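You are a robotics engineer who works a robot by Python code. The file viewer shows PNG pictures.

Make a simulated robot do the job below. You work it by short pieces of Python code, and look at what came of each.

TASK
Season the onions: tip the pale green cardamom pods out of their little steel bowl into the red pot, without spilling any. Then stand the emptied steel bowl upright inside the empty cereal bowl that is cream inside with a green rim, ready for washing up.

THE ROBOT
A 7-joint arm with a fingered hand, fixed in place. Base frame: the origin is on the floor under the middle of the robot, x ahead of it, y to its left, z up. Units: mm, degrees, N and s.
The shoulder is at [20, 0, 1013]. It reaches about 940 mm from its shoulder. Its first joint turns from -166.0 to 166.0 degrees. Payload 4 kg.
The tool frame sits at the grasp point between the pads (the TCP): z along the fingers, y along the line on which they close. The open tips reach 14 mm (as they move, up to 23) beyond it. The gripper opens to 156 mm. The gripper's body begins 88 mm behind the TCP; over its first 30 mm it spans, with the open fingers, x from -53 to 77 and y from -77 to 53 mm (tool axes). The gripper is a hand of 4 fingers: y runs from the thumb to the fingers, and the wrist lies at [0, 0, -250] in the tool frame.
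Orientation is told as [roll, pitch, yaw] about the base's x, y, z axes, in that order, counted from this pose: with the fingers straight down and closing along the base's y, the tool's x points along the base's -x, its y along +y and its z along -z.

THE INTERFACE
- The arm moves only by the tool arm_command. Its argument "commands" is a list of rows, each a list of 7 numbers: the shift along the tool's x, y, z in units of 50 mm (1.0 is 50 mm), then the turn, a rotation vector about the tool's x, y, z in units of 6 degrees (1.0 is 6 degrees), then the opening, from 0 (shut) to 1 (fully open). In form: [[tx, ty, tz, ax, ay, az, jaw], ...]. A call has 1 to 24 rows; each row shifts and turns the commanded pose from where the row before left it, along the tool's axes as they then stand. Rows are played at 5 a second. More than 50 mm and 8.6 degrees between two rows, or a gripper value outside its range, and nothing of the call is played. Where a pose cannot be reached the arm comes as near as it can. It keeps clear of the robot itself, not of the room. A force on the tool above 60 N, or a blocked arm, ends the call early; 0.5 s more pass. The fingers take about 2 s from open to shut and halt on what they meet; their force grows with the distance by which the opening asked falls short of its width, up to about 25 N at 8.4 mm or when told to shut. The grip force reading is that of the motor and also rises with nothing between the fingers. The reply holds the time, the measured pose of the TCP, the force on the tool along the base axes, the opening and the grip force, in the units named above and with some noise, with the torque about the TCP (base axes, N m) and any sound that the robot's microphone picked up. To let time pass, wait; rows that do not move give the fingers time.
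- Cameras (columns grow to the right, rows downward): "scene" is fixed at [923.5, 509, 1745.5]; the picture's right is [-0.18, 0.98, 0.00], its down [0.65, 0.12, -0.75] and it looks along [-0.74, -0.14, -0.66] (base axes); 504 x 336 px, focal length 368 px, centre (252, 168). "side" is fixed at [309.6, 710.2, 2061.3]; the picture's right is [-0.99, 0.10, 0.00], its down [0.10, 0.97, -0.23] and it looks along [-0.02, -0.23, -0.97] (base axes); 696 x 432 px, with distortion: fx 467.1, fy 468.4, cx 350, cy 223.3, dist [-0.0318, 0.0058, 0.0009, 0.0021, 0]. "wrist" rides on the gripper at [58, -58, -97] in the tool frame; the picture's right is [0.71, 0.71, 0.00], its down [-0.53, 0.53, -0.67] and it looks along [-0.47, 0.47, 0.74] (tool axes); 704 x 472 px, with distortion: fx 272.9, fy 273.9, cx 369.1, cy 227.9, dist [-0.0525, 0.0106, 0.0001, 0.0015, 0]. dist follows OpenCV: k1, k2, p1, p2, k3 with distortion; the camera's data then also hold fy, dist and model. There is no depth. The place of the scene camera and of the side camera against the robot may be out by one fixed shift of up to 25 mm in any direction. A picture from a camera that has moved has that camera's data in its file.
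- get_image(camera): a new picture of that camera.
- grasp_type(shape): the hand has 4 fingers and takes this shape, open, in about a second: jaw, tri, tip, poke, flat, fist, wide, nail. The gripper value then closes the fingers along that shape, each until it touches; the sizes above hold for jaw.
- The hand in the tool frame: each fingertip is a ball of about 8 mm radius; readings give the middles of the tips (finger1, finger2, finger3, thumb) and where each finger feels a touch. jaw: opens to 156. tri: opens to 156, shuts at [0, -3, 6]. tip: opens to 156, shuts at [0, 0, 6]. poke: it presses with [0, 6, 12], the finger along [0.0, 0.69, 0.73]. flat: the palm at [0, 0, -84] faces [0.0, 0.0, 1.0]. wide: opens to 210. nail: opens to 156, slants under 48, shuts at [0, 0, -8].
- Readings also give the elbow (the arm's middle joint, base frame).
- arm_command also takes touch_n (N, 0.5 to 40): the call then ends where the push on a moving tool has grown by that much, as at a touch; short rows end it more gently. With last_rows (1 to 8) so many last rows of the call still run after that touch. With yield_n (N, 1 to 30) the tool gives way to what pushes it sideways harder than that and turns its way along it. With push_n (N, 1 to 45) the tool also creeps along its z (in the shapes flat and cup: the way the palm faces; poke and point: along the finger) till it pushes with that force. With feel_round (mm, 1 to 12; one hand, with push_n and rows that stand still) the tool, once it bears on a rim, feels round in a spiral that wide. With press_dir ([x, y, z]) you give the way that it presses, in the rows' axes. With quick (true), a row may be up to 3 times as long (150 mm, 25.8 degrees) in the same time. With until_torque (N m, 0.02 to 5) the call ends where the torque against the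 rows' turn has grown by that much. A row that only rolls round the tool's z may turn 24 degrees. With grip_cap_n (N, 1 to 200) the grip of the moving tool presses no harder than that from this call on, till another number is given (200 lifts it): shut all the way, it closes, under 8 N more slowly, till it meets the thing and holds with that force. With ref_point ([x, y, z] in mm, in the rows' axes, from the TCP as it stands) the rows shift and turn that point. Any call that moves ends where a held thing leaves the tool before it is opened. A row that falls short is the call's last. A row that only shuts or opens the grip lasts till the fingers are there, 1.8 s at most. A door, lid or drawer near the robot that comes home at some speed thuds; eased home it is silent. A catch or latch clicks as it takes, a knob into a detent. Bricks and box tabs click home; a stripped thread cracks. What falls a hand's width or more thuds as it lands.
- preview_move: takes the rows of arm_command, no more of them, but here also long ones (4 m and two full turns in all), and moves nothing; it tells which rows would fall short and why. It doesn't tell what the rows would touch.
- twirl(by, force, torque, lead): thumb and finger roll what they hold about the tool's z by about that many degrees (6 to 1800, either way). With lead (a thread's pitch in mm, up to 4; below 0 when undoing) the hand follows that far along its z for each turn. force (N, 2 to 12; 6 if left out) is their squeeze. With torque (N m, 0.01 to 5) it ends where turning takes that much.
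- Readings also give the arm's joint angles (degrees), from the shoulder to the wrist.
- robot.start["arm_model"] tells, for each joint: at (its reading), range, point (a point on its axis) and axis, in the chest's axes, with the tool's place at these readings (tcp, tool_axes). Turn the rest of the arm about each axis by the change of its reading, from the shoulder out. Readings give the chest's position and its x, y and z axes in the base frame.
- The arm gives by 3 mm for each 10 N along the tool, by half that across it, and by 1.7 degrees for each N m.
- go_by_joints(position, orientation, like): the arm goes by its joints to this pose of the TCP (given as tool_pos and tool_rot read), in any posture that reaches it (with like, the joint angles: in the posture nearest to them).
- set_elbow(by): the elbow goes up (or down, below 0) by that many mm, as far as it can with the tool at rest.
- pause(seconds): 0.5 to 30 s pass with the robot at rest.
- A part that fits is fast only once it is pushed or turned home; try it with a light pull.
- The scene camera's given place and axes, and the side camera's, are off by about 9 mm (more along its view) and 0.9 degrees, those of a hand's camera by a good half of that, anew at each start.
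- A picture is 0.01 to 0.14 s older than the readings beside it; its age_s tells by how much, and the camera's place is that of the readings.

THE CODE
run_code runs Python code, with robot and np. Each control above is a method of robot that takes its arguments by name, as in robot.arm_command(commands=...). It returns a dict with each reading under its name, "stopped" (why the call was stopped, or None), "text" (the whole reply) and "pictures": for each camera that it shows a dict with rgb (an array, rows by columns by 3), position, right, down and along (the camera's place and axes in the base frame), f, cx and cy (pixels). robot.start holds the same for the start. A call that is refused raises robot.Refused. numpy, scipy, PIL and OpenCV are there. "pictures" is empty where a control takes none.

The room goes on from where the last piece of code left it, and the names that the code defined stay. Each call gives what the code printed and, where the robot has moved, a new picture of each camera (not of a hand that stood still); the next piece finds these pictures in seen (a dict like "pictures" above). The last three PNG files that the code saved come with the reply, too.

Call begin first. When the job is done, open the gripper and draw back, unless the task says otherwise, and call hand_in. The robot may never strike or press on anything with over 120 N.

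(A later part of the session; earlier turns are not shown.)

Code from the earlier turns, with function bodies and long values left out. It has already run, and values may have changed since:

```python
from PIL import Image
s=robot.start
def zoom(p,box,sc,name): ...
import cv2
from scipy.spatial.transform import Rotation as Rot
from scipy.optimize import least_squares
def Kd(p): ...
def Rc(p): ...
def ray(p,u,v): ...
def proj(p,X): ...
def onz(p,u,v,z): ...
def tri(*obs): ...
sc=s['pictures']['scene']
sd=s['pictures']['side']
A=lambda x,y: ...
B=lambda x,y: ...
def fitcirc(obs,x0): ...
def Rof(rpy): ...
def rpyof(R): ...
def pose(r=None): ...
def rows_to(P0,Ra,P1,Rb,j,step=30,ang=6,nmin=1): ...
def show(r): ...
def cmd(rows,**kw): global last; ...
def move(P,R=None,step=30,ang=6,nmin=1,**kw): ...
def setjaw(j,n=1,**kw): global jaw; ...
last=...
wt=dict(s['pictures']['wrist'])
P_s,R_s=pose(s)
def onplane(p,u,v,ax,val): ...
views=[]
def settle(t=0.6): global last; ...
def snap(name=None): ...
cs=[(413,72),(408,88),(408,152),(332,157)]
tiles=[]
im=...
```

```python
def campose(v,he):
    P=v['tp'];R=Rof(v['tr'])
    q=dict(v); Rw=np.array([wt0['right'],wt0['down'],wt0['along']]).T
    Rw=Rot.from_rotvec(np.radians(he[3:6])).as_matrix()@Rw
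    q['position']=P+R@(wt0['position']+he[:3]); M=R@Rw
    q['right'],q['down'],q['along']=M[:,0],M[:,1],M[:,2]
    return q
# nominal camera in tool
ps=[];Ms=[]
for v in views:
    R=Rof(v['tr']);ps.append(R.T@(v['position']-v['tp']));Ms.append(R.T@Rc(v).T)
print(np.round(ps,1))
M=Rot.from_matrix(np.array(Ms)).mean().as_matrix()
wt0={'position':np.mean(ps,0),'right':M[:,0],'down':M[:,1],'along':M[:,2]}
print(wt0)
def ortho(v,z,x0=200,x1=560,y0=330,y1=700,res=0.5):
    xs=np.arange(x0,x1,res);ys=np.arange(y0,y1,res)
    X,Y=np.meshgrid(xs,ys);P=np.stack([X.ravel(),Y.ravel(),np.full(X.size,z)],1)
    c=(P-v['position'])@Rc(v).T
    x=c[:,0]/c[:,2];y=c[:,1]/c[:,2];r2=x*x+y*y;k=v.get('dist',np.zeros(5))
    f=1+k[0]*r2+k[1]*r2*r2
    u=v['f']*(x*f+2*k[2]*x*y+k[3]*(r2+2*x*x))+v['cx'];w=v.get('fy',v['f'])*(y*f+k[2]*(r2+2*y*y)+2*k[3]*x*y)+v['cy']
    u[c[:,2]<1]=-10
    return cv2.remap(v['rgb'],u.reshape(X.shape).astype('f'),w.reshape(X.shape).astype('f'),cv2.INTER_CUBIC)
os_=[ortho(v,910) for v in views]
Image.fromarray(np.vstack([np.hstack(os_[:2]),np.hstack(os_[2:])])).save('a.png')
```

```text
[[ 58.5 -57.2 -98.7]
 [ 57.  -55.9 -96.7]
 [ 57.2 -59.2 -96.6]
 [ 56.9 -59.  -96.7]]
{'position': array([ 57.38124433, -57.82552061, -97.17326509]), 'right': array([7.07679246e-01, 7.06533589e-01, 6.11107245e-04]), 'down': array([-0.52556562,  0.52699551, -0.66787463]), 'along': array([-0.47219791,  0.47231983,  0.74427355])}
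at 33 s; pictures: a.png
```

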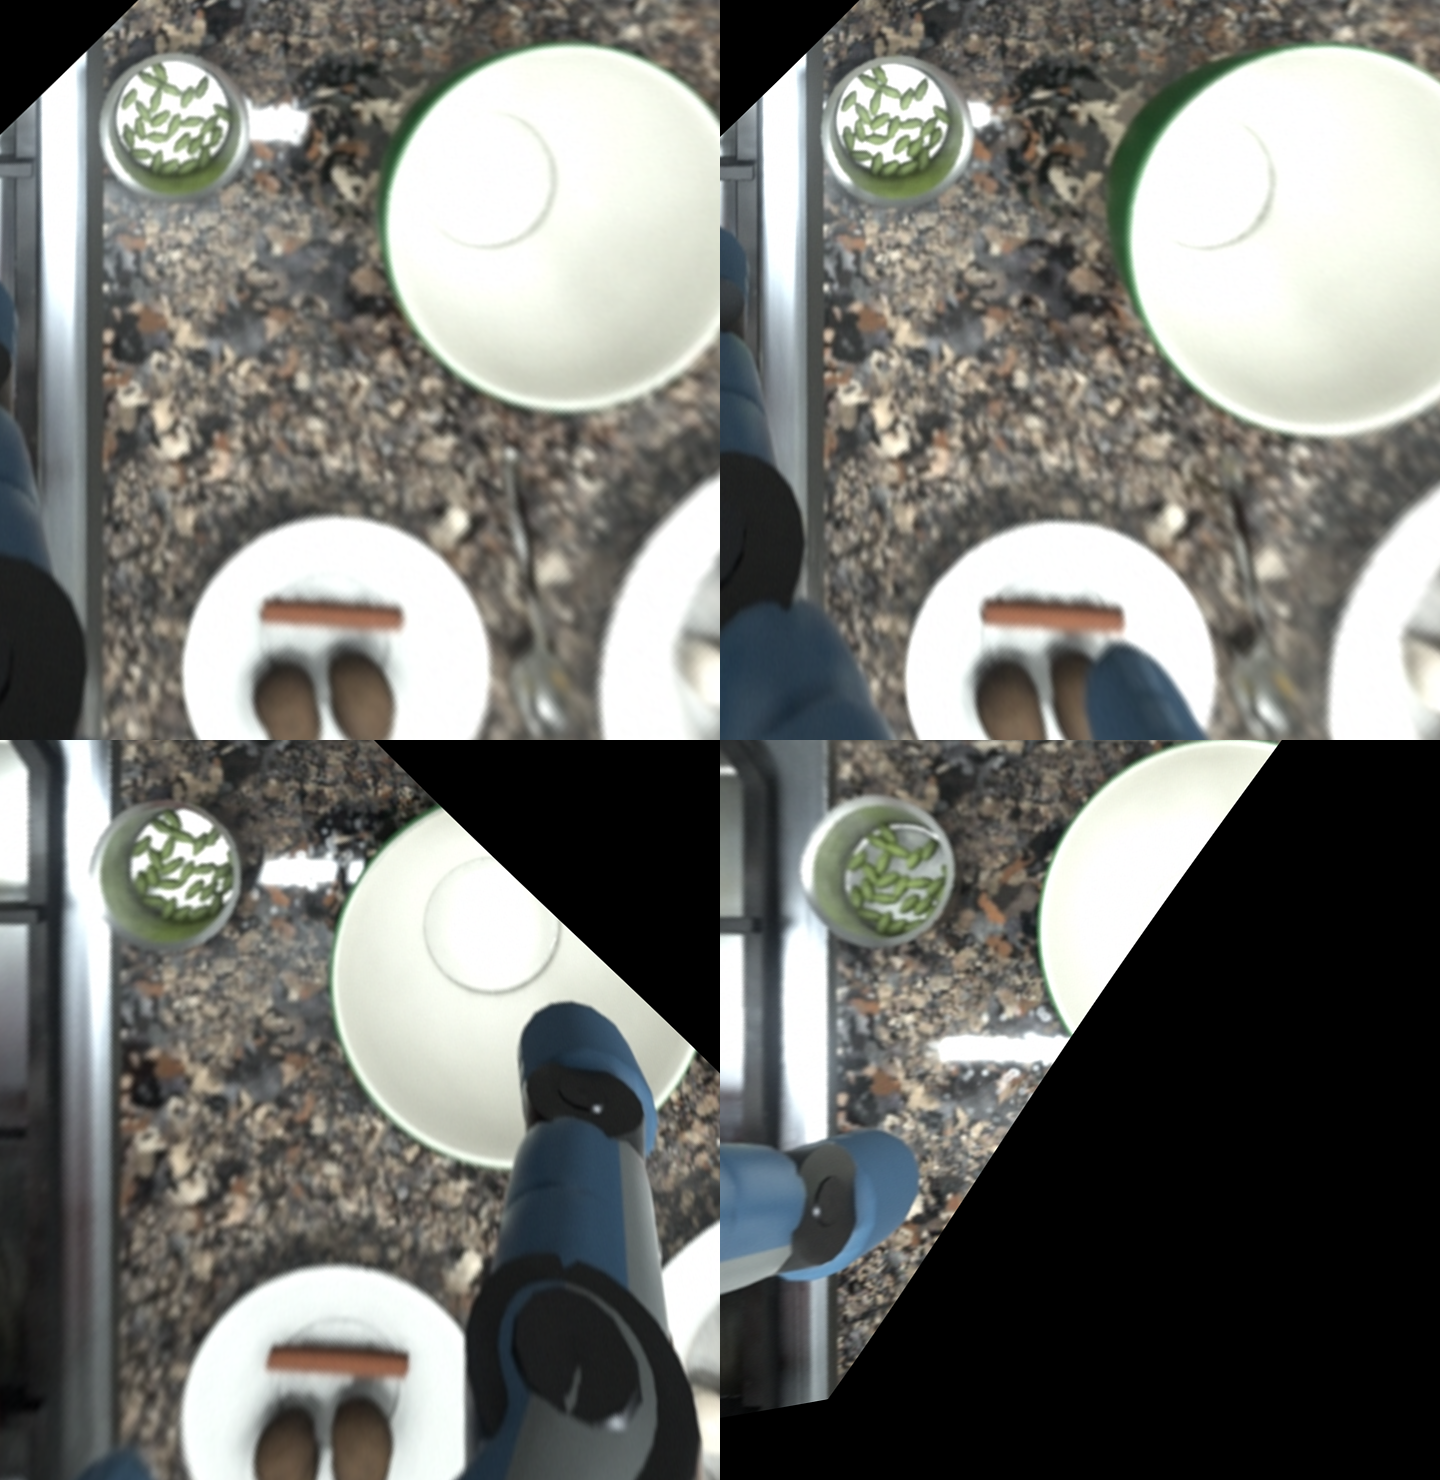

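```python
move([400,400,1070],Rof([0,0,135]),ang=8);snap()
move([380,330,1050],Rof([0,0,100]),ang=8);snap()
move([360,400,1100],Rof([0,0,45]),ang=8);snap()
move([380,330,1030],Rof([0,0,45]),ang=8);snap()
im=np.vstack([np.hstack([views[4]['rgb'],views[5]['rgb']]),np.hstack([views[6]['rgb'],views[7]['rgb']])]);Image.fromarray(im).save('a.png')
```

```text
{'time': 34.4, 'stopped': None, 'tool_pos': [398.5, 399.1, 1071.2], 'tool_rot': [-0.2, -0.1, 135.2], 'wrist_force': [0.3, 0.1, -1.4], 'ft_torque': [-0.01, -0.01, 0.03], 'grip_width': 156.0, 'gripper_force': 0.0, 'joint angles': [-8.5, 49.8, 82.4, 61.9, 129.3, -102.3, 26.9], 'elbow': [263.3, 75.8, 1219.8]}
4 [ 398.5  399.1 1071.1] [-1.000e-01 -1.000e-01  1.353e+02] [ 482.6  399.3 1166.6]
{'time': 36.6, 'stopped': None, 'tool_pos': [380.9, 331.0, 1048.3], 'tool_rot': [-0.3, 0.3, 99.8], 'wrist_force': [0.6, -0.1, 0.5], 'ft_torque': [0.02, -0.01, -0.02], 'grip_width': 156.0, 'gripper_force': 0.1, 'joint angles': [10.9, 41.3, 85.5, 83.4, 138.4, -92.1, 61.6], 'elbow': [242.5, -5.7, 1256.8]}
5 [ 380.7  331.1 1048.3] [-0.3  0.3 99.9] [ 448.1  284.5 1144.2]
{'time': 39.2, 'stopped': None, 'tool_pos': [359.6, 397.9, 1101.3], 'tool_rot': [-0.1, 0.1, 45.0], 'wrist_force': [-0.6, 0.5, 0.0], 'ft_torque': [0.02, -0.06, 0.0], 'grip_width': 156.0, 'gripper_force': 0.1, 'joint angles': [-11.1, 36.9, 69.0, 64.3, 145.5, -99.0, 114.4], 'elbow': [215.0, 76.7, 1265.0]}
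6 [ 359.6  398.  1101.3] [ 0.  0. 45.] [ 360.6  318.  1198.5]
{'time': 41.1, 'stopped': None, 'tool_pos': [380.2, 330.3, 1031.1], 'tool_rot': [0.0, 0.0, 45.0], 'wrist_force': [-0.9, 0.2, 0.9], 'ft_torque': [0.02, -0.01, 0.05], 'grip_width': 156.0, 'gripper_force': 0.1, 'joint angles': [9.2, 33.3, 74.7, 85.8, 148.0, -85.3, 110.5], 'elbow': [209.8, 4.6, 1281.2]}
7 [ 380.3  330.4 1031.2] [ 0.  0. 45.] [ 379.5  248.6 1128.4]
at 42 s; pictures: scene, wrist, side, a.png
```

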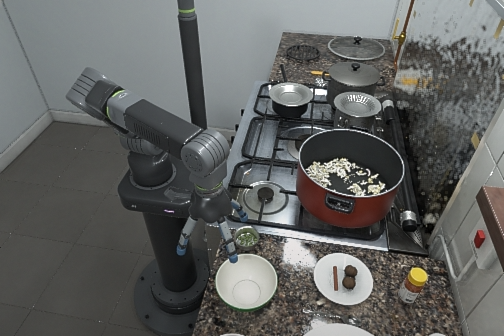

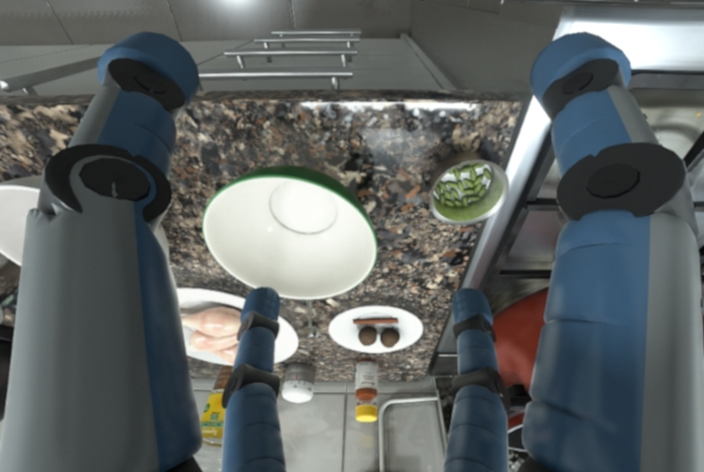

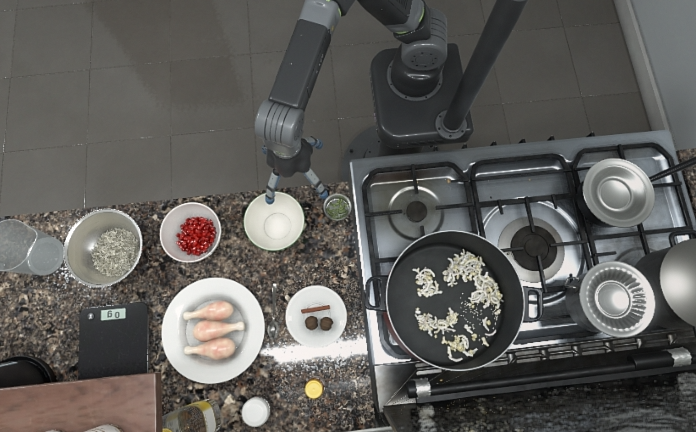

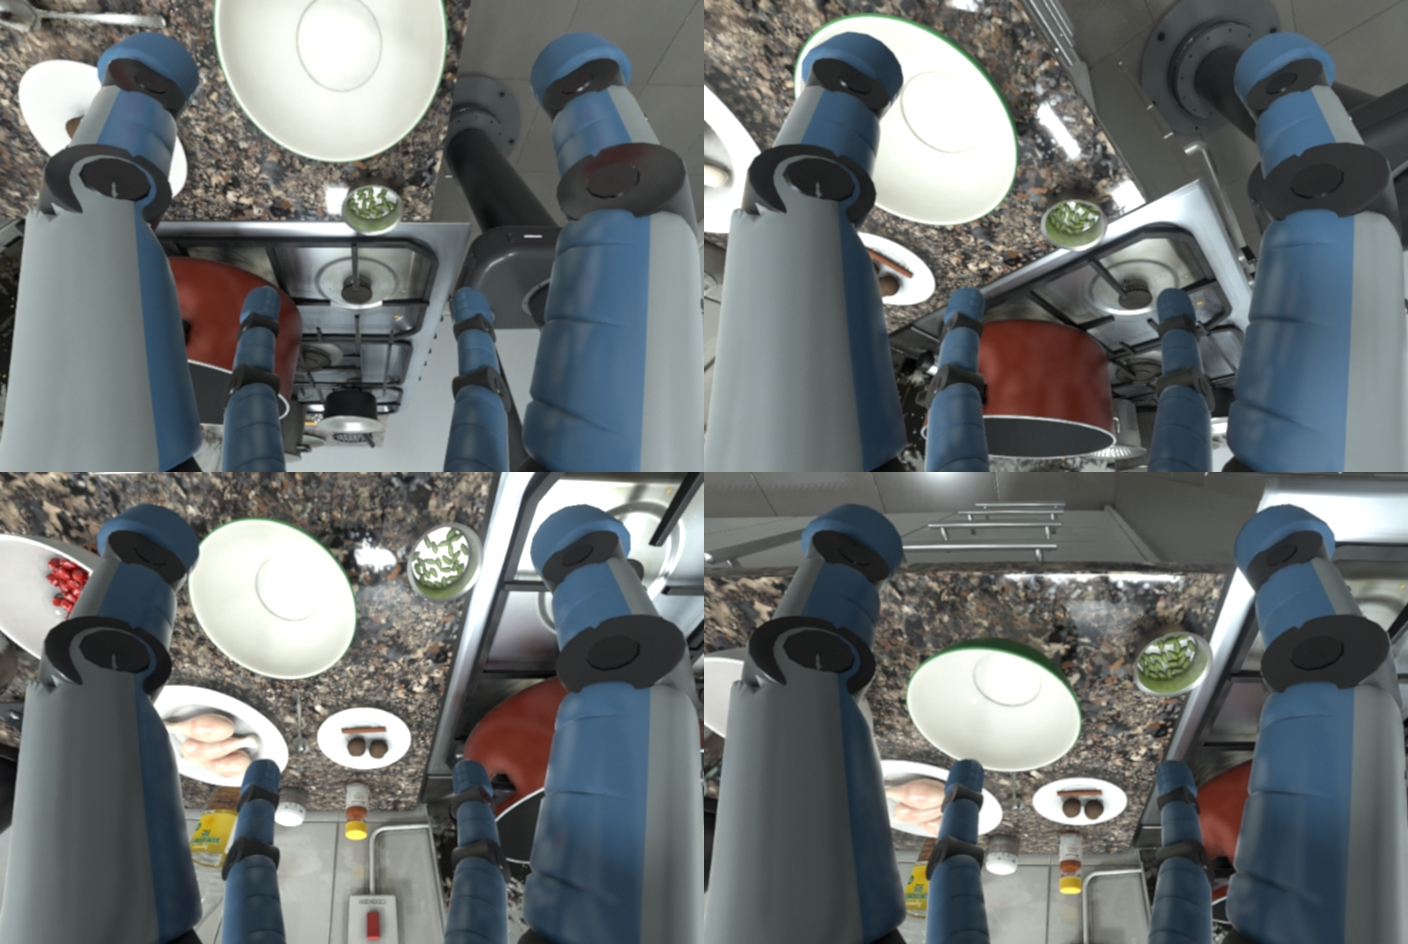

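```python
def calib(he,zc,views):
    vs=[campose(v,he) for v in views]
    x0,y0,res=240,320,0.5
    G=[cv2.cvtColor(ortho(v,zc,x0,520,y0,640,res),cv2.COLOR_RGB2GRAY).astype('f') for v in vs]
    G=[cv2.GaussianBlur(g,(0,0),1.5)-cv2.GaussianBlur(g,(0,0),10) for g in G]
    m=[];h=20;S=26
    for X in range(272,500,12):
      for Y in range(345,620,12):
        if np.hypot(X-290,Y-395)<55 or np.hypot(X-445,Y-422)<90 or np.hypot(X-368,Y-660)<95: continue
        c=int((X-x0)/res);r=int((Y-y0)/res)
        if r-h-S<0 or c-h-S<0: continue
        for i in range(len(vs)):
          T=G[i][r-h:r+h+1,c-h:c+h+1]
          if T.std()<7: continue
          for j in range(i+1,len(vs)):
            W=G[j][r-h-S:r+h+S+1,c-h-S:c+h+S+1]
            if W.shape!=(2*(h+S)+1,)*2: continue
            q=cv2.matchTemplate(W,T,cv2.TM_CCOEFF_NORMED);_,mx,_,l=cv2.minMaxLoc(q)
            if mx>0.85 and 0<l[0]<2*S and 0<l[1]<2*S:
                a=proj(vs[i],[X,Y,zc])[0];b=proj(vs[j],[X+(l[0]-S)*res,Y+(l[1]-S)*res,zc])[0]
                m.append((i,j,a,b))
    K,d=Kd(views[0])
    I=np.array([x[0] for x in m]);J=np.array([x[1] for x in m])
    un=lambda P:np.c_[cv2.undistortPointsIter(np.array(P)[:,None],K,d,None,None,(3,50,1e-9))[:,0],np.ones(len(P))]
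    a=un([x[2] for x in m]);b=un([x[3] for x in m]);n=len(views)
    def vv(x):
        out=[]
        for k,v in enumerate(views):
            w=dict(v);w['tp']=v['tp']+x[7+6*k:10+6*k];w['tr']=v['tr']+x[10+6*k:13+6*k];out.append(campose(w,x[:6]))
        return out
    def f(x):
        V=vv(x);O=np.array([v['position'] for v in V]);RR=np.array([Rc(v).T for v in V])
        def g(I,a):
            r=np.einsum('nij,nj->ni',RR[I],a);return (O[I]+r*((x[6]-O[I][:,2])/r[:,2])[:,None])[:,:2]
        e=(g(I,a)-g(J,b)).ravel()
        e=e/np.sqrt(1+(e/1.0)**2)
        return np.r_[e/1.0,x[:3]/5,x[3:6]/0.5,(x[7:].reshape(n,6)/[.5,.5,.5,.12,.12,.12]).ravel()]
    o=least_squares(f,np.r_[he,zc,np.zeros(6*n)])
    print(len(m),np.round(o.x[:7],2),np.median(abs(o.fun[:2*len(m)])),np.bincount(np.r_[I,J]))
    print(np.round(np.sqrt(np.diag(np.linalg.inv(o.jac.T@o.jac)))[:7],2))
    print(np.round(o.x[7:].reshape(n,6),2))
    return o.x[:6],o.x[6],vv(o.x)
he,zc,V=calib(np.zeros(6),905,views)
he,zc,V=calib(he,zc,views)
```

```text
2531 [-8.8000e-01  2.5900e+00  8.4000e-01  0.0000e+00  2.1000e-01 -6.3000e-01
  8.9743e+02] 0.12299874852125084 [792 771 721 265 588 515 790 620]
[0.59 0.59 4.98 0.06 0.06 0.29 5.17]
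[[-0.27 -0.24  0.31  0.06 -0.07 -0.06]
 [ 0.44  0.22 -0.32 -0.05  0.06 -0.08]
 [ 0.9  -0.1  -0.12 -0.03 -0.05  0.01]
 [-0.51 -0.47  0.42  0.05 -0.09  0.  ]
 [ 0.15  0.24 -0.22 -0.04 -0.02 -0.02]
 [ 0.33 -0.01 -0.63 -0.04  0.05 -0.01]
 [ 0.23 -0.19  0.24  0.04  0.05  0.08]
 [-1.28  0.54  0.3   0.02  0.08  0.11]]
2407 [-8.1000e-01  2.7200e+00  9.0000e-01  1.0000e-02  2.1000e-01 -5.6000e-01
  8.9733e+02] 0.1296094293121824 [763 751 682 274 565 477 731 571]
[0.59 0.59 4.98 0.06 0.06 0.29 5.18]
[[-0.27 -0.06  0.47  0.02 -0.06 -0.07]
 [ 0.5   0.18 -0.34 -0.03  0.07 -0.08]
 [ 0.87 -0.14 -0.22 -0.04 -0.08  0.01]
 [-0.5  -0.45  0.4   0.06 -0.09  0.  ]
 [ 0.05  0.28 -0.26 -0.05  0.   -0.02]
 [ 0.39  0.02 -0.54 -0.04  0.06  0.01]
 [ 0.2  -0.2   0.14  0.04  0.03  0.07]
 [-1.24  0.38  0.36  0.03  0.08  0.11]]
at 42 s; pictures: none, as the robot has not moved
```

```python
np.set_printoptions(suppress=True,precision=2,linewidth=150)
def T(k,x,y):
    cx,cy=cs[k];return (V[k],cx-60+(x%720)/6-0.5,cy-60+(y%720)/6-0.5)
rim=[T(0,125,380),T(0,380,102),T(0,590,330),T(0,330,615),T(0,200,180),T(0,200,570),T(0,530,170),
T(1,785,380),T(1,1100,62),T(1,1360,340),T(1,1060,675),T(1,880,160),T(1,880,615),T(1,1270,140),
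T(2,132,1110),T(2,380,873),T(2,598,1070),T(2,330,1296),T(2,200,950),T(2,520,915),T(2,190,1235),
T(3,852,1070),T(3,1070,874),T(3,1310,1100),T(3,1090,1293),T(3,920,930),T(3,1240,945),T(3,1250,1235)]
st,e=fitcirc(rim,[290,395,930,33]);print('steel rim',st,e)
bot=[T(0,160,340),T(0,340,140),T(0,515,300),T(0,290,532),T(1,835,350),T(1,1060,100),T(1,1265,310),T(1,1000,560),T(2,530,1020),T(2,440,1175),T(2,330,1200),T(3,1275,1030),T(3,1120,1186),T(3,1225,1140),T(3,980,1150)]
sb,e=fitcirc(bot,[290,395,900,28]);print('steel bot',sb,e)
# cream rim by green pixels near white
cr=[(V[0],257,200),(V[0],391,212),(V[0],328,261),(V[0],318,153),(V[4],215,30),(V[4],446,45),(V[4],333,161),(V[6],189,118),(V[6],356,132),(V[6],286,206),(V[6],256,46),(V[7],203,232),(V[7],378,250),(V[7],298,299),(V[3],418,90),(V[2],333,50),(V[2],243,163),(V[5],313,165),(V[5],238,225)]
cm,e=fitcirc(cr,[445,420,960,70]);print('cream rim',cm,e)
cb,e=fitcirc([(V[4],296,42),(V[4],382,45),(V[4],339,91),(V[6],255,113),(V[6],318,120),(V[6],290,148),(V[2],247,87),(V[2],291,45),(V[2],202,30),(V[5],241,153),(V[5],197,108),(V[7],270,204),(V[7],338,208),(V[7],306,234),(V[0],330,209),(V[0],356,188)],[445,420,905,30]);print('cream bot',cb,e)
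pt,e=fitcirc([(V[2],278,415),(V[2],370,385),(V[2],320,389),(V[2],440,391),(V[2],370,441),(V[2],310,435),(V[2],440,436),(V[5],411,436),(V[5],330,416),(V[5],390,422),(V[5],330,456),(V[5],290,417),(V[4],289,407),(V[4],200,363),(V[4],200,421),(V[6],505,336),(V[6],520,389)],[70,650,1050,145]);print('pot',pt,e)
def circ(c,n=60):
    t=np.linspace(0,2*np.pi,n,endpoint=False);return np.c_[c[0]+c[3]*np.cos(t),c[1]+c[3]*np.sin(t),np.full(n,c[2])]
def over(v,cl,sc=2):
    im=cv2.resize(v['rgb'],None,fx=sc,fy=sc,interpolation=cv2.INTER_CUBIC)
    for c in cl:
        for u in proj(v,circ(c)):
            if np.all(abs(u)<2000): cv2.circle(im,(int((u[0]+.5)*sc),int((u[1]+.5)*sc)),1,(255,0,255),-1)
    return im
Image.fromarray(over(V[5],[st,sb,cm,cb,pt])).save('a.png')
Image.fromarray(over(V[7],[st,sb,cm,cb],4)[500:1300,700:2200]).save('b.png')
```

```text
steel rim [286.33 392.33 923.97  35.57] [-0.4  0.2  0.3  0.1  0.4  0.7  0.2 -0.8  0.1  0.6  0.4 -0.6  0.  -0.4  0.2  0.1  0.1 -0.7  0.2  0.1 -0.7  0.1  0.1 -0.   0.4 -0.6  0.1 -0.2]
steel bot [286.12 392.51 901.76  29.21] [ 0.2 -0.1 -0.4  0.2 -0.2 -0.1 -0.6 -0.5  0.3  0.8 -0.1  0.9 -0.9 -0.7  1.1]
cream rim [442.32 423.6  965.06  73.74] [-1.   0.8  2.1  0.4 -1.3  0.7 -1.2 -0.4  0.5 -1.3  0.2 -0.   0.6  0.2 -0.8 -0.1  0.2  0.2  0.2]
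cream bot [442.25 422.61 909.39  34.07] [ 0.6  0.6 -0.6  0.4 -2.7 -0.2  0.3  0.4 -1.3  0.5  0.3 -0.7  1.4 -0.4  0.8  0.6]
pot [  44.47  662.8  1048.8   152.11] [ -4.8  -1.6   0.4  -5.7   6.9  10.1  12.6   1.   -0.4  11.6 -12.3 -10.7   2.7  -1.8 -16.    6.5   1.5]
at 42 s; pictures: a.png, b.png
```

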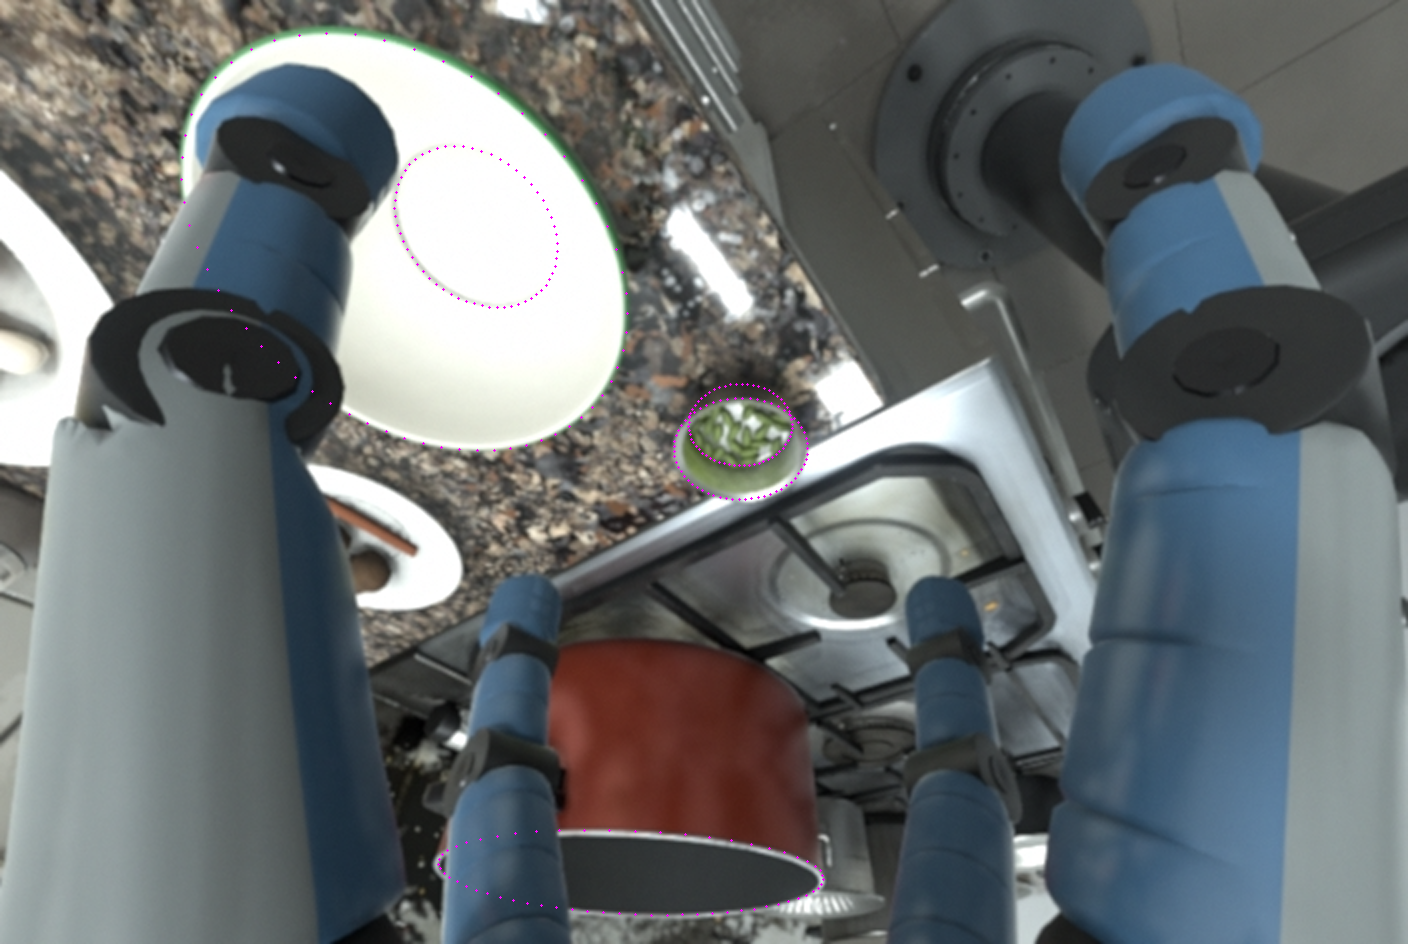

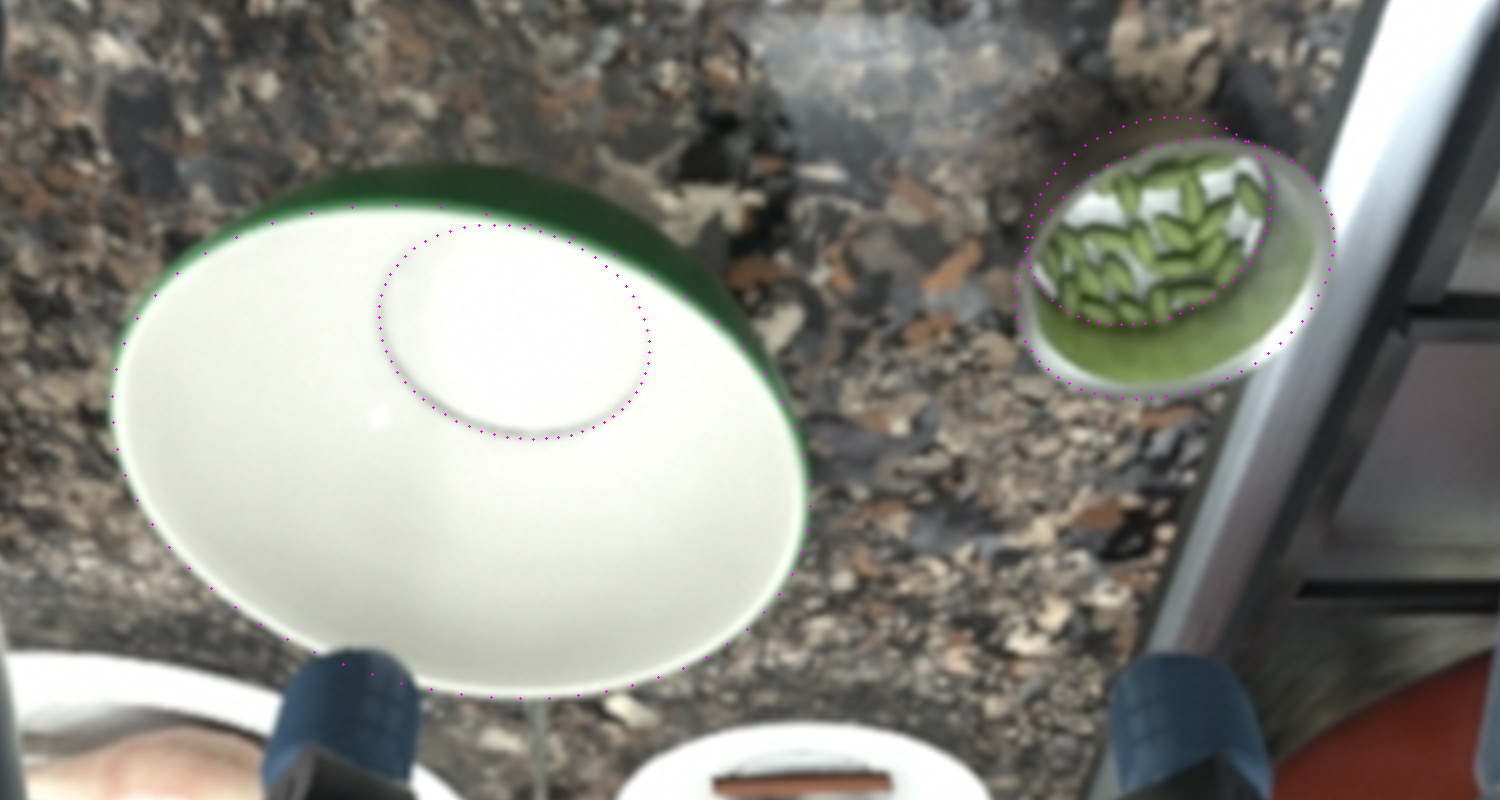

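```python
print('stove corner',tri((V[5],495,180),(V[4],469,224),(V[3],408,229)))
print('counter edge',onz(V[7],300,92,zc),onz(V[7],480,96,zc),onz(V[5],430,188,zc),onz(V[4],440,150,zc))
def Rx(a): return Rot.from_euler('x',a,degrees=True).as_matrix()
def Ry(a): return Rot.from_euler('y',a,degrees=True).as_matrix()
def Rz(a): return Rot.from_euler('z',a,degrees=True).as_matrix()
P0,Ra=pose()
Rb=Rx(35)@Rof([0,0,45])
rows=rows_to(P0,Ra,np.array([420,220,1030.]),Rb,1.0)+rows_to(np.array([420,220,1030.]),Rb,np.array([420,220,930.]),Rb,1.0)
print(robot.preview_move(commands=rows)['text'])
```

```text
stove corner (array([245.45, 261.2 , 897.36]), [np.float64(0.876318899059119), np.float64(2.437450990772844), np.float64(1.6219049643886858)])
counter edge [431.69 314.   897.33] [287.8  315.07 897.33] [274.98 321.89 897.33] [348.65 321.5  897.33]
every row is in reach
fingertips at the last pose, as now bent (base frame): [[358.0, 175.0, 888.0], [358.0, 274.0, 959.0], [480.0, 274.0, 957.0], [480.0, 175.0, 888.0]]
at 42 s; pictures: scene, wrist, side
```

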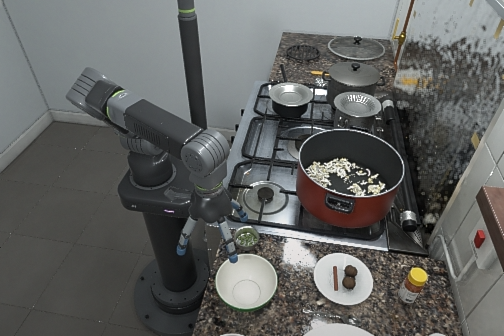

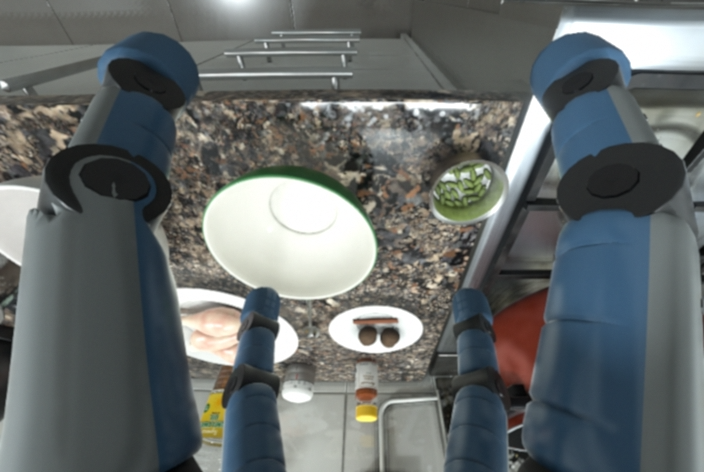

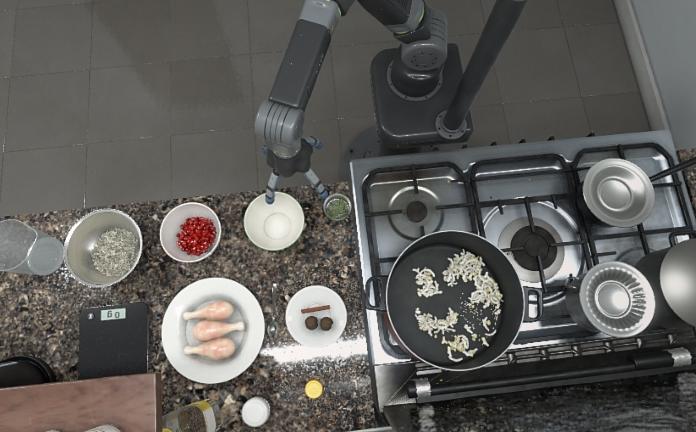

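```python
move([420,220,1030],Rb,step=25,ang=6)
move([435,220,925],Rb,step=20);snap()
move([330,220,925],Rb,step=20);snap()
Image.fromarray(cv2.resize(views[8]['rgb'][170:360,230:520],None,fx=5,fy=5,interpolation=cv2.INTER_CUBIC)).save('a.png')
Image.fromarray(cv2.resize(views[9]['rgb'][170:360,230:520],None,fx=5,fy=5,interpolation=cv2.INTER_CUBIC)).save('b.png')
```

```text
{'time': 43.3, 'stopped': None, 'tool_pos': [417.3, 219.8, 1030.4], 'tool_rot': [26.5, -23.9, 39.3], 'wrist_force': [0.4, 0.2, 0.2], 'ft_torque': [-0.01, 0.02, 0.04], 'grip_width': 156.0, 'gripper_force': 0.1, 'joint angles': [57.7, 58.8, 106.4, 109.2, 145.2, -64.3, 97.9], 'elbow': [195.7, -212.4, 1192.7]}
{'time': 45.1, 'stopped': None, 'tool_pos': [438.4, 220.3, 922.9], 'tool_rot': [26.5, -24.0, 39.4], 'wrist_force': [0.0, 0.3, 0.3], 'ft_torque': [-0.02, 0.0, -0.01], 'grip_width': 156.0, 'gripper_force': 0.0, 'joint angles': [54.4, 64.2, 93.5, 113.7, 137.0, -54.0, 95.1], 'elbow': [219.2, -217.2, 1158.9]}
8 [438.3 220.4 922.9] [ 26.5 -23.9  39.4] [438.4  97.8 953.7]
{'time': 47.4, 'stopped': None, 'tool_pos': [327.2, 219.9, 925.0], 'tool_rot': [26.4, -24.0, 39.4], 'wrist_force': [-0.2, 0.1, -0.4], 'ft_torque': [0.01, 0.0, 0.04], 'grip_width': 156.0, 'gripper_force': 0.0, 'joint angles': [67.8, 60.1, 104.0, 134.3, 138.7, -47.2, 103.5], 'elbow': [159.7, -243.0, 1183.5]}
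9 [327.4 219.8 925.1] [ 26.5 -23.8  39.4] [330.1  97.7 957.4]
at 48 s; pictures: scene, wrist, side, a.png, b.png
```

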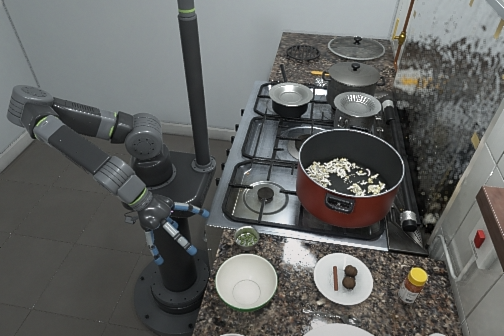

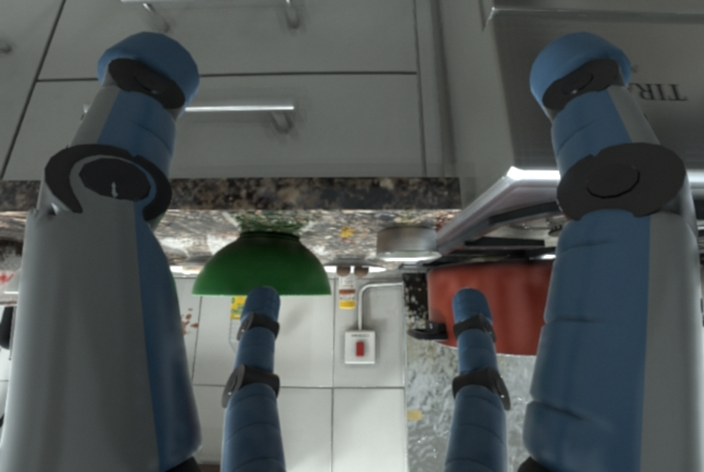

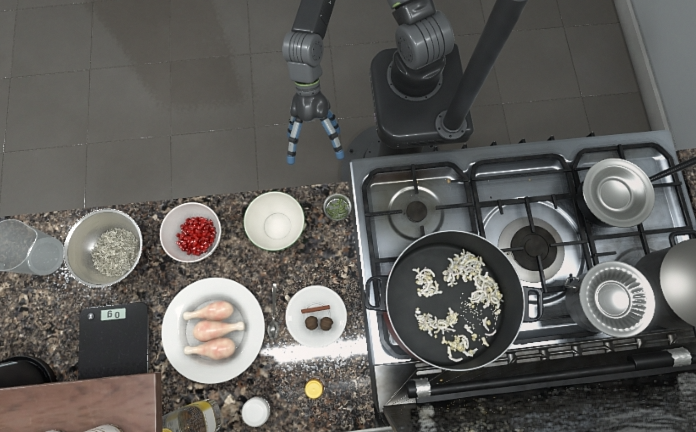

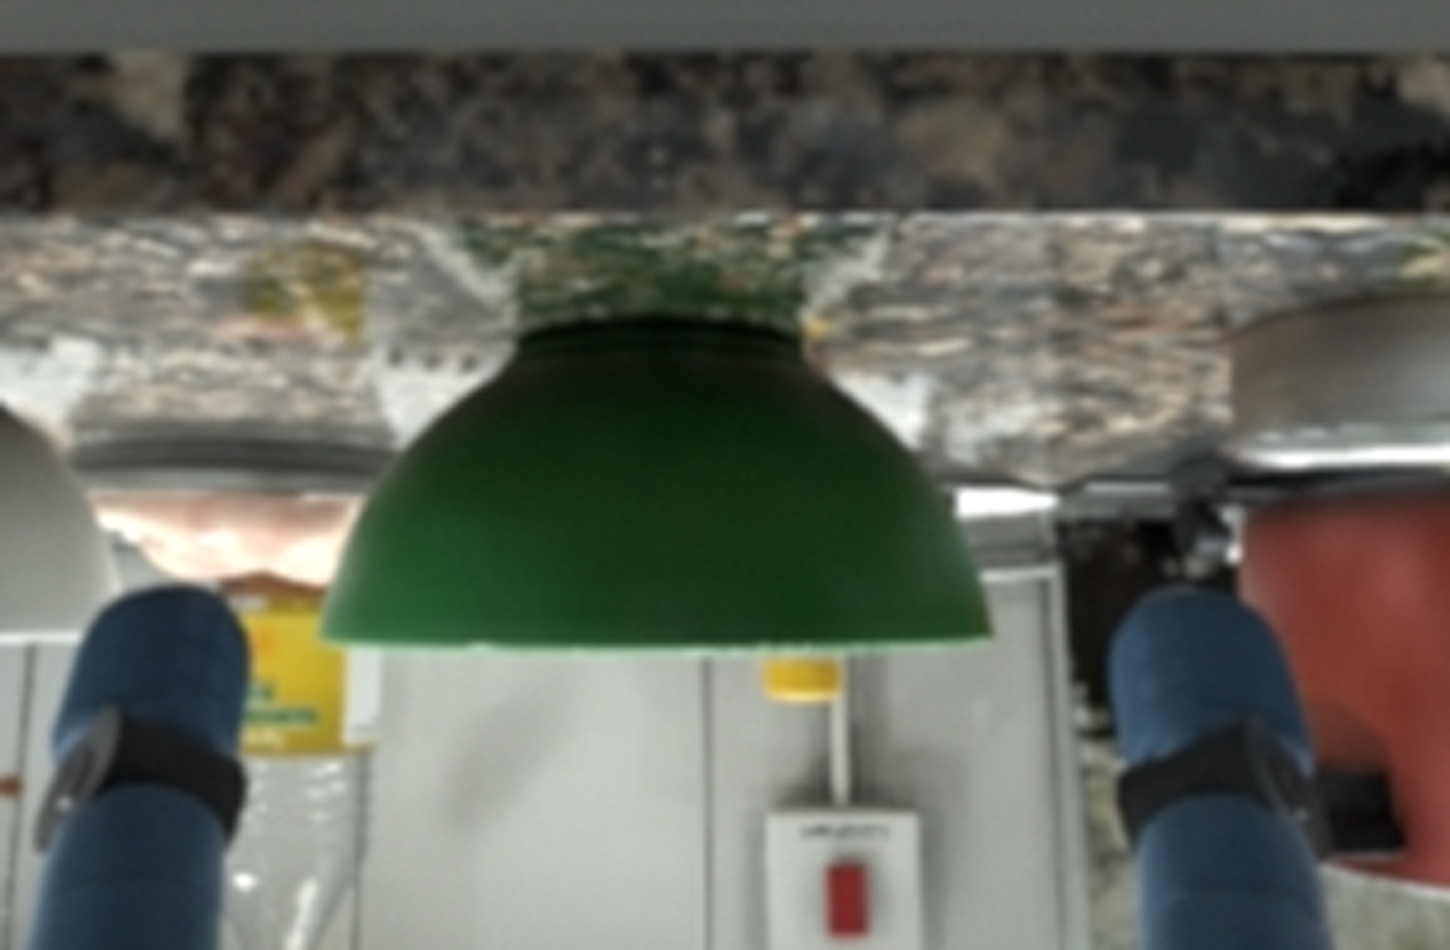

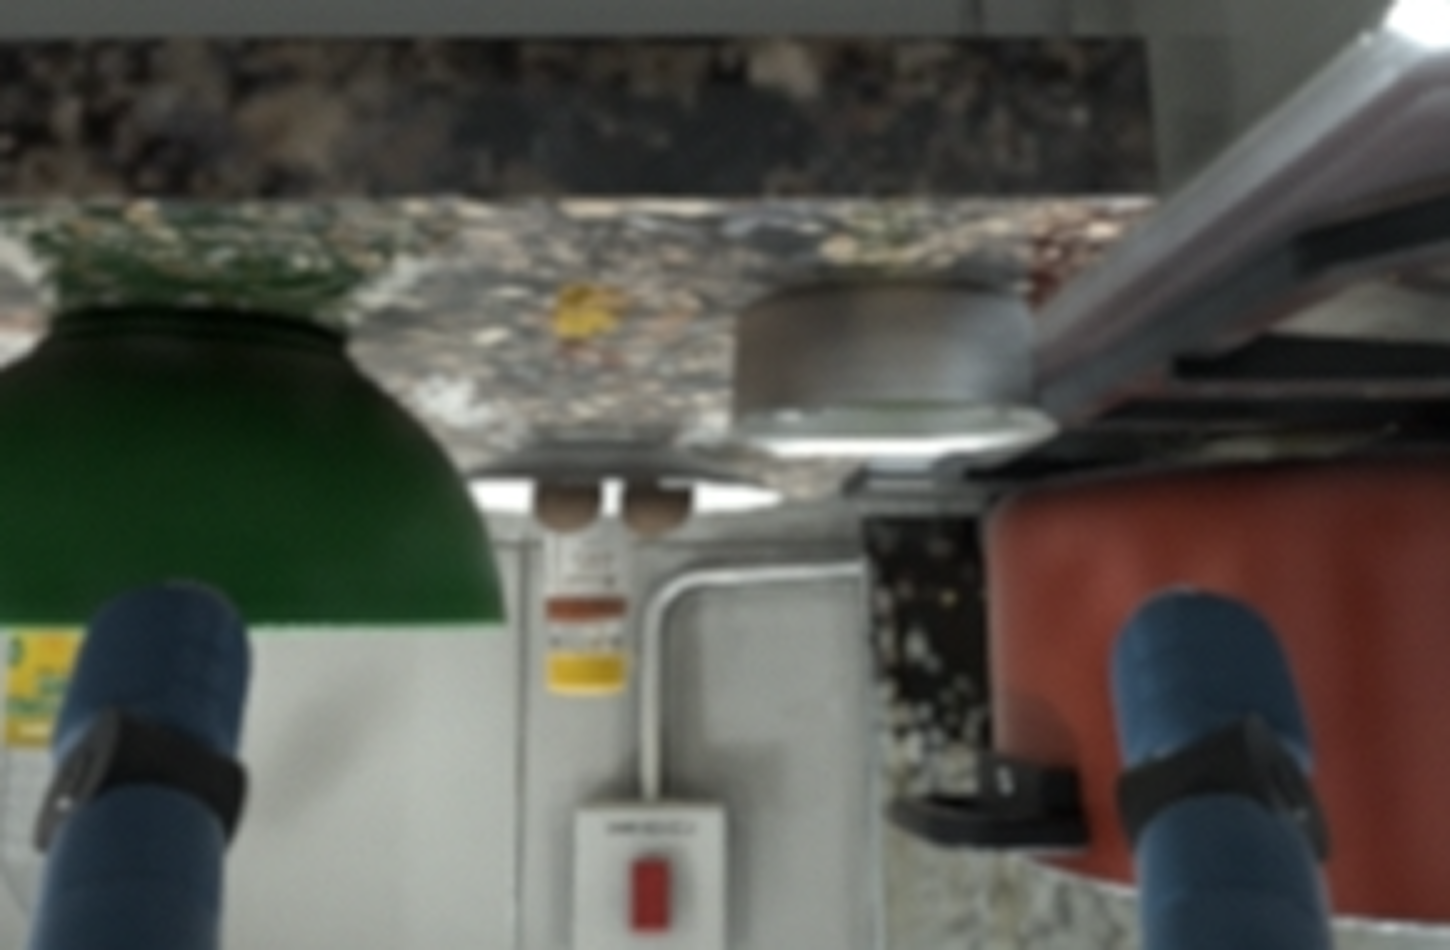

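```python
V=V[:8]+[campose(v,he) for v in views[8:]]
def prof(v,x,y,c):
    o,r=ray(v,230+x/5-.5,170+y/5-.5)
    t=-((o[:2]-c[:2])@r[:2])/(r[:2]@r[:2]);P=o+t*r
    return np.round([np.linalg.norm(P[:2]-c[:2]),P[2]],1)
print('cream R',[prof(V[8],*p,cm) for p in [(803,345),(830,385),(880,425),(920,470),(955,525),(978,585),(992,635)]])
print('cream L',[prof(V[8],*p,cm) for p in [(518,345),(490,385),(440,415),(395,470),(358,525),(333,590),(320,638)]])
print('steel',[prof(V[9],*p,st) for p in [(737,315),(735,410),(715,438),(1033,320),(1036,400),(1058,428)]])
def pl(v,x,y,Y): return onplane(v,230+x/5-.5,170+y/5-.5,1,Y)
print('front edge',pl(V[9],700,197,321),pl(V[8],1000,211,321),'steel front',pl(V[9],885,280,362),pl(V[9],885,410,357),'cream foot',pl(V[8],660,315,391))
print('stove',onplane(V[9],512,170,1,261),onplane(V[9],512,180,1,261), onplane(V[9],230+1300/5,170+250/5,1,310))
```

```text
cream R [array([ 33.7, 894.2]), array([ 39.9, 904.1]), array([ 51.4, 913.9]), array([ 60.2, 924.6]), array([ 67.7, 937.2]), array([ 72.2, 950.5]), array([ 74.8, 961.3])]
cream L [array([ 34.6, 894.8]), array([ 40.9, 904.7]), array([ 52.2, 912.3]), array([ 61.8, 925.4]), array([ 69.3, 938. ]), array([ 73.9, 952.2]), array([ 76.1, 962.5])]
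steel [array([ 28.4, 894.8]), array([ 28.9, 915.8]), array([ 33.3, 921.9]), array([ 35.6, 897.9]), array([ 35.3, 915. ]), array([ 39.5, 921.1])]
front edge [323.82 321.   890.19] [384.02 321.   890.4 ] steel front [286.59 362.   894.43] [288.11 357.   921.02] cream foot [442.52 391.   893.51]
stove [231.7  261.   881.68] [232.61 261.   888.68] [226.64 310.   902.3 ]
at 48 s; pictures: none, as the robot has not moved
```

```python
move([400,220,1040],Rb,step=25)
move([400,330,1080],Rof([0,0,45]),step=25)
am=s['arm_model'];q0=np.array(am['at']);PT=np.array(am['point'],float)+[0,0,1013.3];AX=np.array(am['axis'],float);AX/=np.linalg.norm(AX,axis=1)[:,None]
LIM=np.array(am['range']);TCP0=np.array(am['tcp'])+[0,0,1013.3];RT0=np.array(am['tool_axes']).T
def fk(q):
    R=np.eye(3);t=np.zeros(3);pts=[];axs=[]
    for i in range(7):
        pts.append(R@PT[i]+t);axs.append(R@AX[i])
        Ri=Rot.from_rotvec(AX[i]*np.radians(q[i]-q0[i])).as_matrix()
        t=R@(PT[i]-Ri@PT[i])+t;R=R@Ri
    return R@TCP0+t,R@RT0,np.array(pts),np.array(axs)
P,R,pts,_=fk(last['joint angles']);print(P,rpyof(R),pts[3])
def ik(P,R,qi,w=0.02):
    def f(q):
        p,r,_,_=fk(q);return np.r_[p-P,Rot.from_matrix(r@R.T).as_rotvec()*300,w*(q-qi)]
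    o=least_squares(f,np.clip(qi,LIM[:,0]+1.01,LIM[:,1]-1.01),bounds=(LIM[:,0]+1,LIM[:,1]-1));return o.x,np.linalg.norm(o.fun[:6])
print('pole',tri((V[3],345,320),(sc,204,165)),tri((V[3],345,320),(sd,452,126)))
POT=np.array([45,662.])
def pourpose(az,th,psi,D=45,H=1215):
    a=np.array([np.cos(np.radians(az)),np.sin(np.radians(az)),0])
    ax=np.cross([0,0,-1],a)
    R=Rot.from_rotvec(ax*np.radians(th)).as_matrix()@Rof([0,0,psi])
    return np.r_[POT,H]-a*D,R
for az in [105,120,135,150]:
  for dpsi in [-135,-45,45,135]:
    q=np.array(last['joint angles']);psi=az+dpsi
    q[6]=(q[6]-(psi-45)+180)%360-180
    print('az',az,'psi',psi)
    for th in range(0,136,15):
        P,R=pourpose(az,th,psi,H=1130+85*min(1,th/130))
        q,e=ik(P,R,q)
        if th in(0,60,90,135):print('   ',th,np.round(q),round(e,1),np.round(fk(q)[2][3]))
```

```text
{'time': 49.7, 'stopped': None, 'tool_pos': [398.2, 220.6, 1041.2], 'tool_rot': [26.0, -23.6, 39.4], 'wrist_force': [-0.7, 0.4, -0.3], 'ft_torque': [-0.02, 0.03, 0.03], 'grip_width': 156.0, 'gripper_force': 0.0, 'joint angles': [60.1, 57.5, 109.8, 111.3, 146.5, -65.0, 99.8], 'elbow': [184.0, -215.1, 1198.3]}
{'time': 51.4, 'stopped': None, 'tool_pos': [401.0, 331.9, 1080.5], 'tool_rot': [0.3, -0.1, 44.9], 'wrist_force': [-0.7, 0.9, 0.8], 'ft_torque': [-0.04, 0.0, 0.05], 'grip_width': 156.0, 'gripper_force': 0.1, 'joint angles': [6.8, 39.0, 80.2, 74.2, 141.5, -96.1, 110.8], 'elbow': [233.0, 11.2, 1261.0]}
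[ 401.45  330.02 1080.51] [ 0.14 -0.09 44.93] [ 232.75   11.65 1262.42]
pole (array([-110.44,  133.44,  816.95]), [np.float64(3.874687986208184), np.float64(3.8746879862081998)]) (array([-25.75, 185.71, 875.4 ]), [np.float64(0.21827337082298615), np.float64(0.218273370822972)])
az 105 psi -30
    0 [ -81.   54.   42.   13.  143. -114. -149.] 21.2 [  37.  280. 1183.]
    60 [ -75.   54.   54.    3.  153.  -87. -159.] 144.7 [  63.  274. 1188.]
    90 [ -69.   60.  137.    3.   92.  -71. -171.] 221.1 [  92.  258. 1202.]
    135 [ -20.   82.   89.  110.  119.   54. -167.] 0.0 [ 310.  146. 1059.]
az 105 psi 60
    0 [ -81.   54.   42.   13.  143. -114.  121.] 21.2 [  37.  280. 1183.]
    60 [-75.  54.  54.   3. 153. -87. 111.] 144.8 [  63.  274. 1188.]
    90 [-66.  61.  76.   3. 163. -70.  87.] 219.1 [ 105.  279. 1163.]
    135 [-68.  86. 146.   3. 163. -72.  14.] 214.1 [ 122.  307. 1068.]
az 105 psi 150
    0 [ -81.   54.   42.   13.  143. -114.   31.] 21.2 [  37.  280. 1183.]
    60 [-75.  54.  54.   3. 153. -87.  21.] 144.8 [  63.  274. 1188.]
    90 [-66.  61.  76.   3. 163. -70.  -3.] 219.1 [ 105.  279. 1163.]
    135 [-68.  86. 146.   3. 163. -72. -76.] 214.1 [ 122.  307. 1068.]
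az 105 psi 240
    0 [ -81.   54.   42.   13.  143. -114.  -59.] 21.2 [  37.  280. 1183.]
    60 [-75.  54.  54.   3. 153. -87. -69.] 144.7 [  63.  274. 1188.]
    90 [-66.  61.  76.   3. 163. -70. -93.] 219.1 [ 105.  279. 1163.]
    135 [ -68.   86.  146.    3.  163.  -72. -166.] 214.1 [ 122.  307. 1068.]
az 120 psi -15
    0 [ -82.   58.   15.    3.  163. -114.  171.] 99.3 [  50.  293. 1156.]
    60 [-65.  60.  67.   3. 163. -91. 171.] 127.6 [ 111.  278. 1161.]
    90 [-61.  67.  94.   3. 163. -79. 162.] 171.7 [ 131.  281. 1140.]
    135 [-67.  87. 146.   3. 163. -79. 114.] 170.5 [ 128.  305. 1063.]
az 120 psi 75
    0 [ -80.   55.   50.   12.  135. -114.  105.] 24.8 [  42.  280. 1182.]
    60 [-68.  58.  70.   3. 154. -91.  94.] 116.0 [  93.  275. 1176.]
    90 [-61.  67.  94.   3. 163. -79.  72.] 171.7 [ 131.  281. 1140.]
    135 [-67.  87. 146.   3. 163. -79.  24.] 170.5 [ 128.  305. 1063.]
az 120 psi 165
    0 [ -80.   55.   50.   12.  135. -114.   15.] 24.8 [  42.  280. 1182.]
    60 [-68.  58.  70.   3. 154. -91.   4.] 116.0 [  93.  275. 1176.]
    90 [-61.  67.  94.   3. 163. -79. -18.] 171.6 [ 131.  281. 1140.]
    135 [-67.  87. 146.   3. 163. -79. -66.] 170.5 [ 128.  305. 1063.]
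az 120 psi 255
    0 [ -80.   55.   50.   12.  135. -114.  -75.] 24.8 [  42.  280. 1182.]
    60 [-68.  58.  70.   3. 154. -91. -86.] 115.9 [  93.  275. 1176.]
    90 [ -61.   67.   94.    3.  163.  -79. -108.] 171.6 [ 131.  281. 1140.]
    135 [ -67.   87.  146.    3.  163.  -79. -156.] 170.5 [ 128.  305. 1063.]
az 135 psi 0
    0 [ -83.   56.   17.    6.  163. -114.  171.] 38.4 [  44.  290. 1164.]
    60 [-65.  61.  72.   3. 163. -96. 170.] 76.5 [ 113.  278. 1160.]
    90 [-60.  71. 102.   3. 163. -87. 155.] 117.7 [ 141.  283. 1125.]
    135 [-66.  87. 146.   3. 163. -85. 124.] 126.0 [ 132.  304. 1061.]
az 135 psi 90
    0 [ -78.   56.   61.   12.  125. -114.   90.] 30.2 [  45.  281. 1181.]
    60 [-65.  62.  86.   3. 149. -96.  81.] 76.5 [ 110.  276. 1166.]
    90 [-60.  71. 104.   3. 161. -87.  65.] 117.7 [ 141.  283. 1126.]
    135 [-66.  87. 146.   3. 163. -85.  34.] 126.0 [ 132.  304. 1061.]
az 135 psi 180
    0 [ -78.   56.   61.   12.  125. -114.    0.] 30.3 [  45.  281. 1181.]
    60 [-65.  62.  86.   3. 149. -96.  -9.] 76.5 [ 110.  276. 1166.]
    90 [-60.  71. 104.   3. 161. -87. -25.] 117.7 [ 141.  283. 1126.]
    135 [-66.  87. 146.   3. 163. -85. -56.] 126.0 [ 132.  304. 1061.]
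az 135 psi 270
    0 [ -78.   56.   61.   12.  125. -114.  -90.] 30.3 [  45.  281. 1181.]
    60 [-65.  62.  86.   3. 149. -96. -99.] 76.5 [ 110.  276. 1166.]
    90 [ -60.   71.  104.    3.  161.  -87. -115.] 117.7 [ 141.  283. 1126.]
    135 [ -66.   87.  146.    3.  163.  -85. -146.] 126.0 [ 132.  304. 1061.]
az 150 psi 15
    0 [ -78.   56.   62.   12.  124. -113.  165.] 37.1 [  48.  281. 1179.]
    60 [ -63.   65.   92.    3.  149. -101.  160.] 31.1 [ 119.  279. 1154.]
    90 [-60.  74. 108.   3. 162. -95. 152.] 61.5 [ 144.  286. 1115.]
    135 [-66.  87. 146.   3. 163. -90. 134.] 82.5 [ 133.  304. 1060.]
az 150 psi 105
    0 [ -78.   56.   62.   12.  124. -113.   75.] 37.1 [  48.  281. 1179.]
    60 [ -63.   65.   93.    3.  149. -101.   70.] 31.1 [ 119.  279. 1154.]
    90 [-60.  74. 108.   3. 162. -95.  62.] 61.5 [ 144.  286. 1115.]
    135 [-66.  87. 146.   3. 163. -90.  44.] 82.5 [ 133.  304. 1060.]
az 150 psi 195
    0 [ -78.   56.   62.   12.  123. -113.  -15.] 37.1 [  48.  281. 1179.]
    60 [ -63.   65.   92.    3.  149. -101.  -20.] 31.1 [ 119.  279. 1154.]
    90 [-60.  74. 108.   3. 162. -95. -28.] 61.4 [ 144.  286. 1115.]
    135 [-66.  87. 146.   3. 163. -90. -46.] 82.5 [ 133.  304. 1060.]
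az 150 psi 285
    0 [ -78.   56.   63.   12.  123. -113. -105.] 37.1 [  48.  281. 1179.]
    60 [ -63.   65.   93.    3.  149. -101. -110.] 31.1 [ 119.  279. 1155.]
    90 [ -60.   74.  109.    3.  161.  -95. -118.] 61.4 [ 144.  286. 1115.]
    135 [ -66.   87.  146.    3.  163.  -90. -136.] 82.5 [ 133.  304. 1060.]
at 51 s; pictures: scene, wrist, side
```

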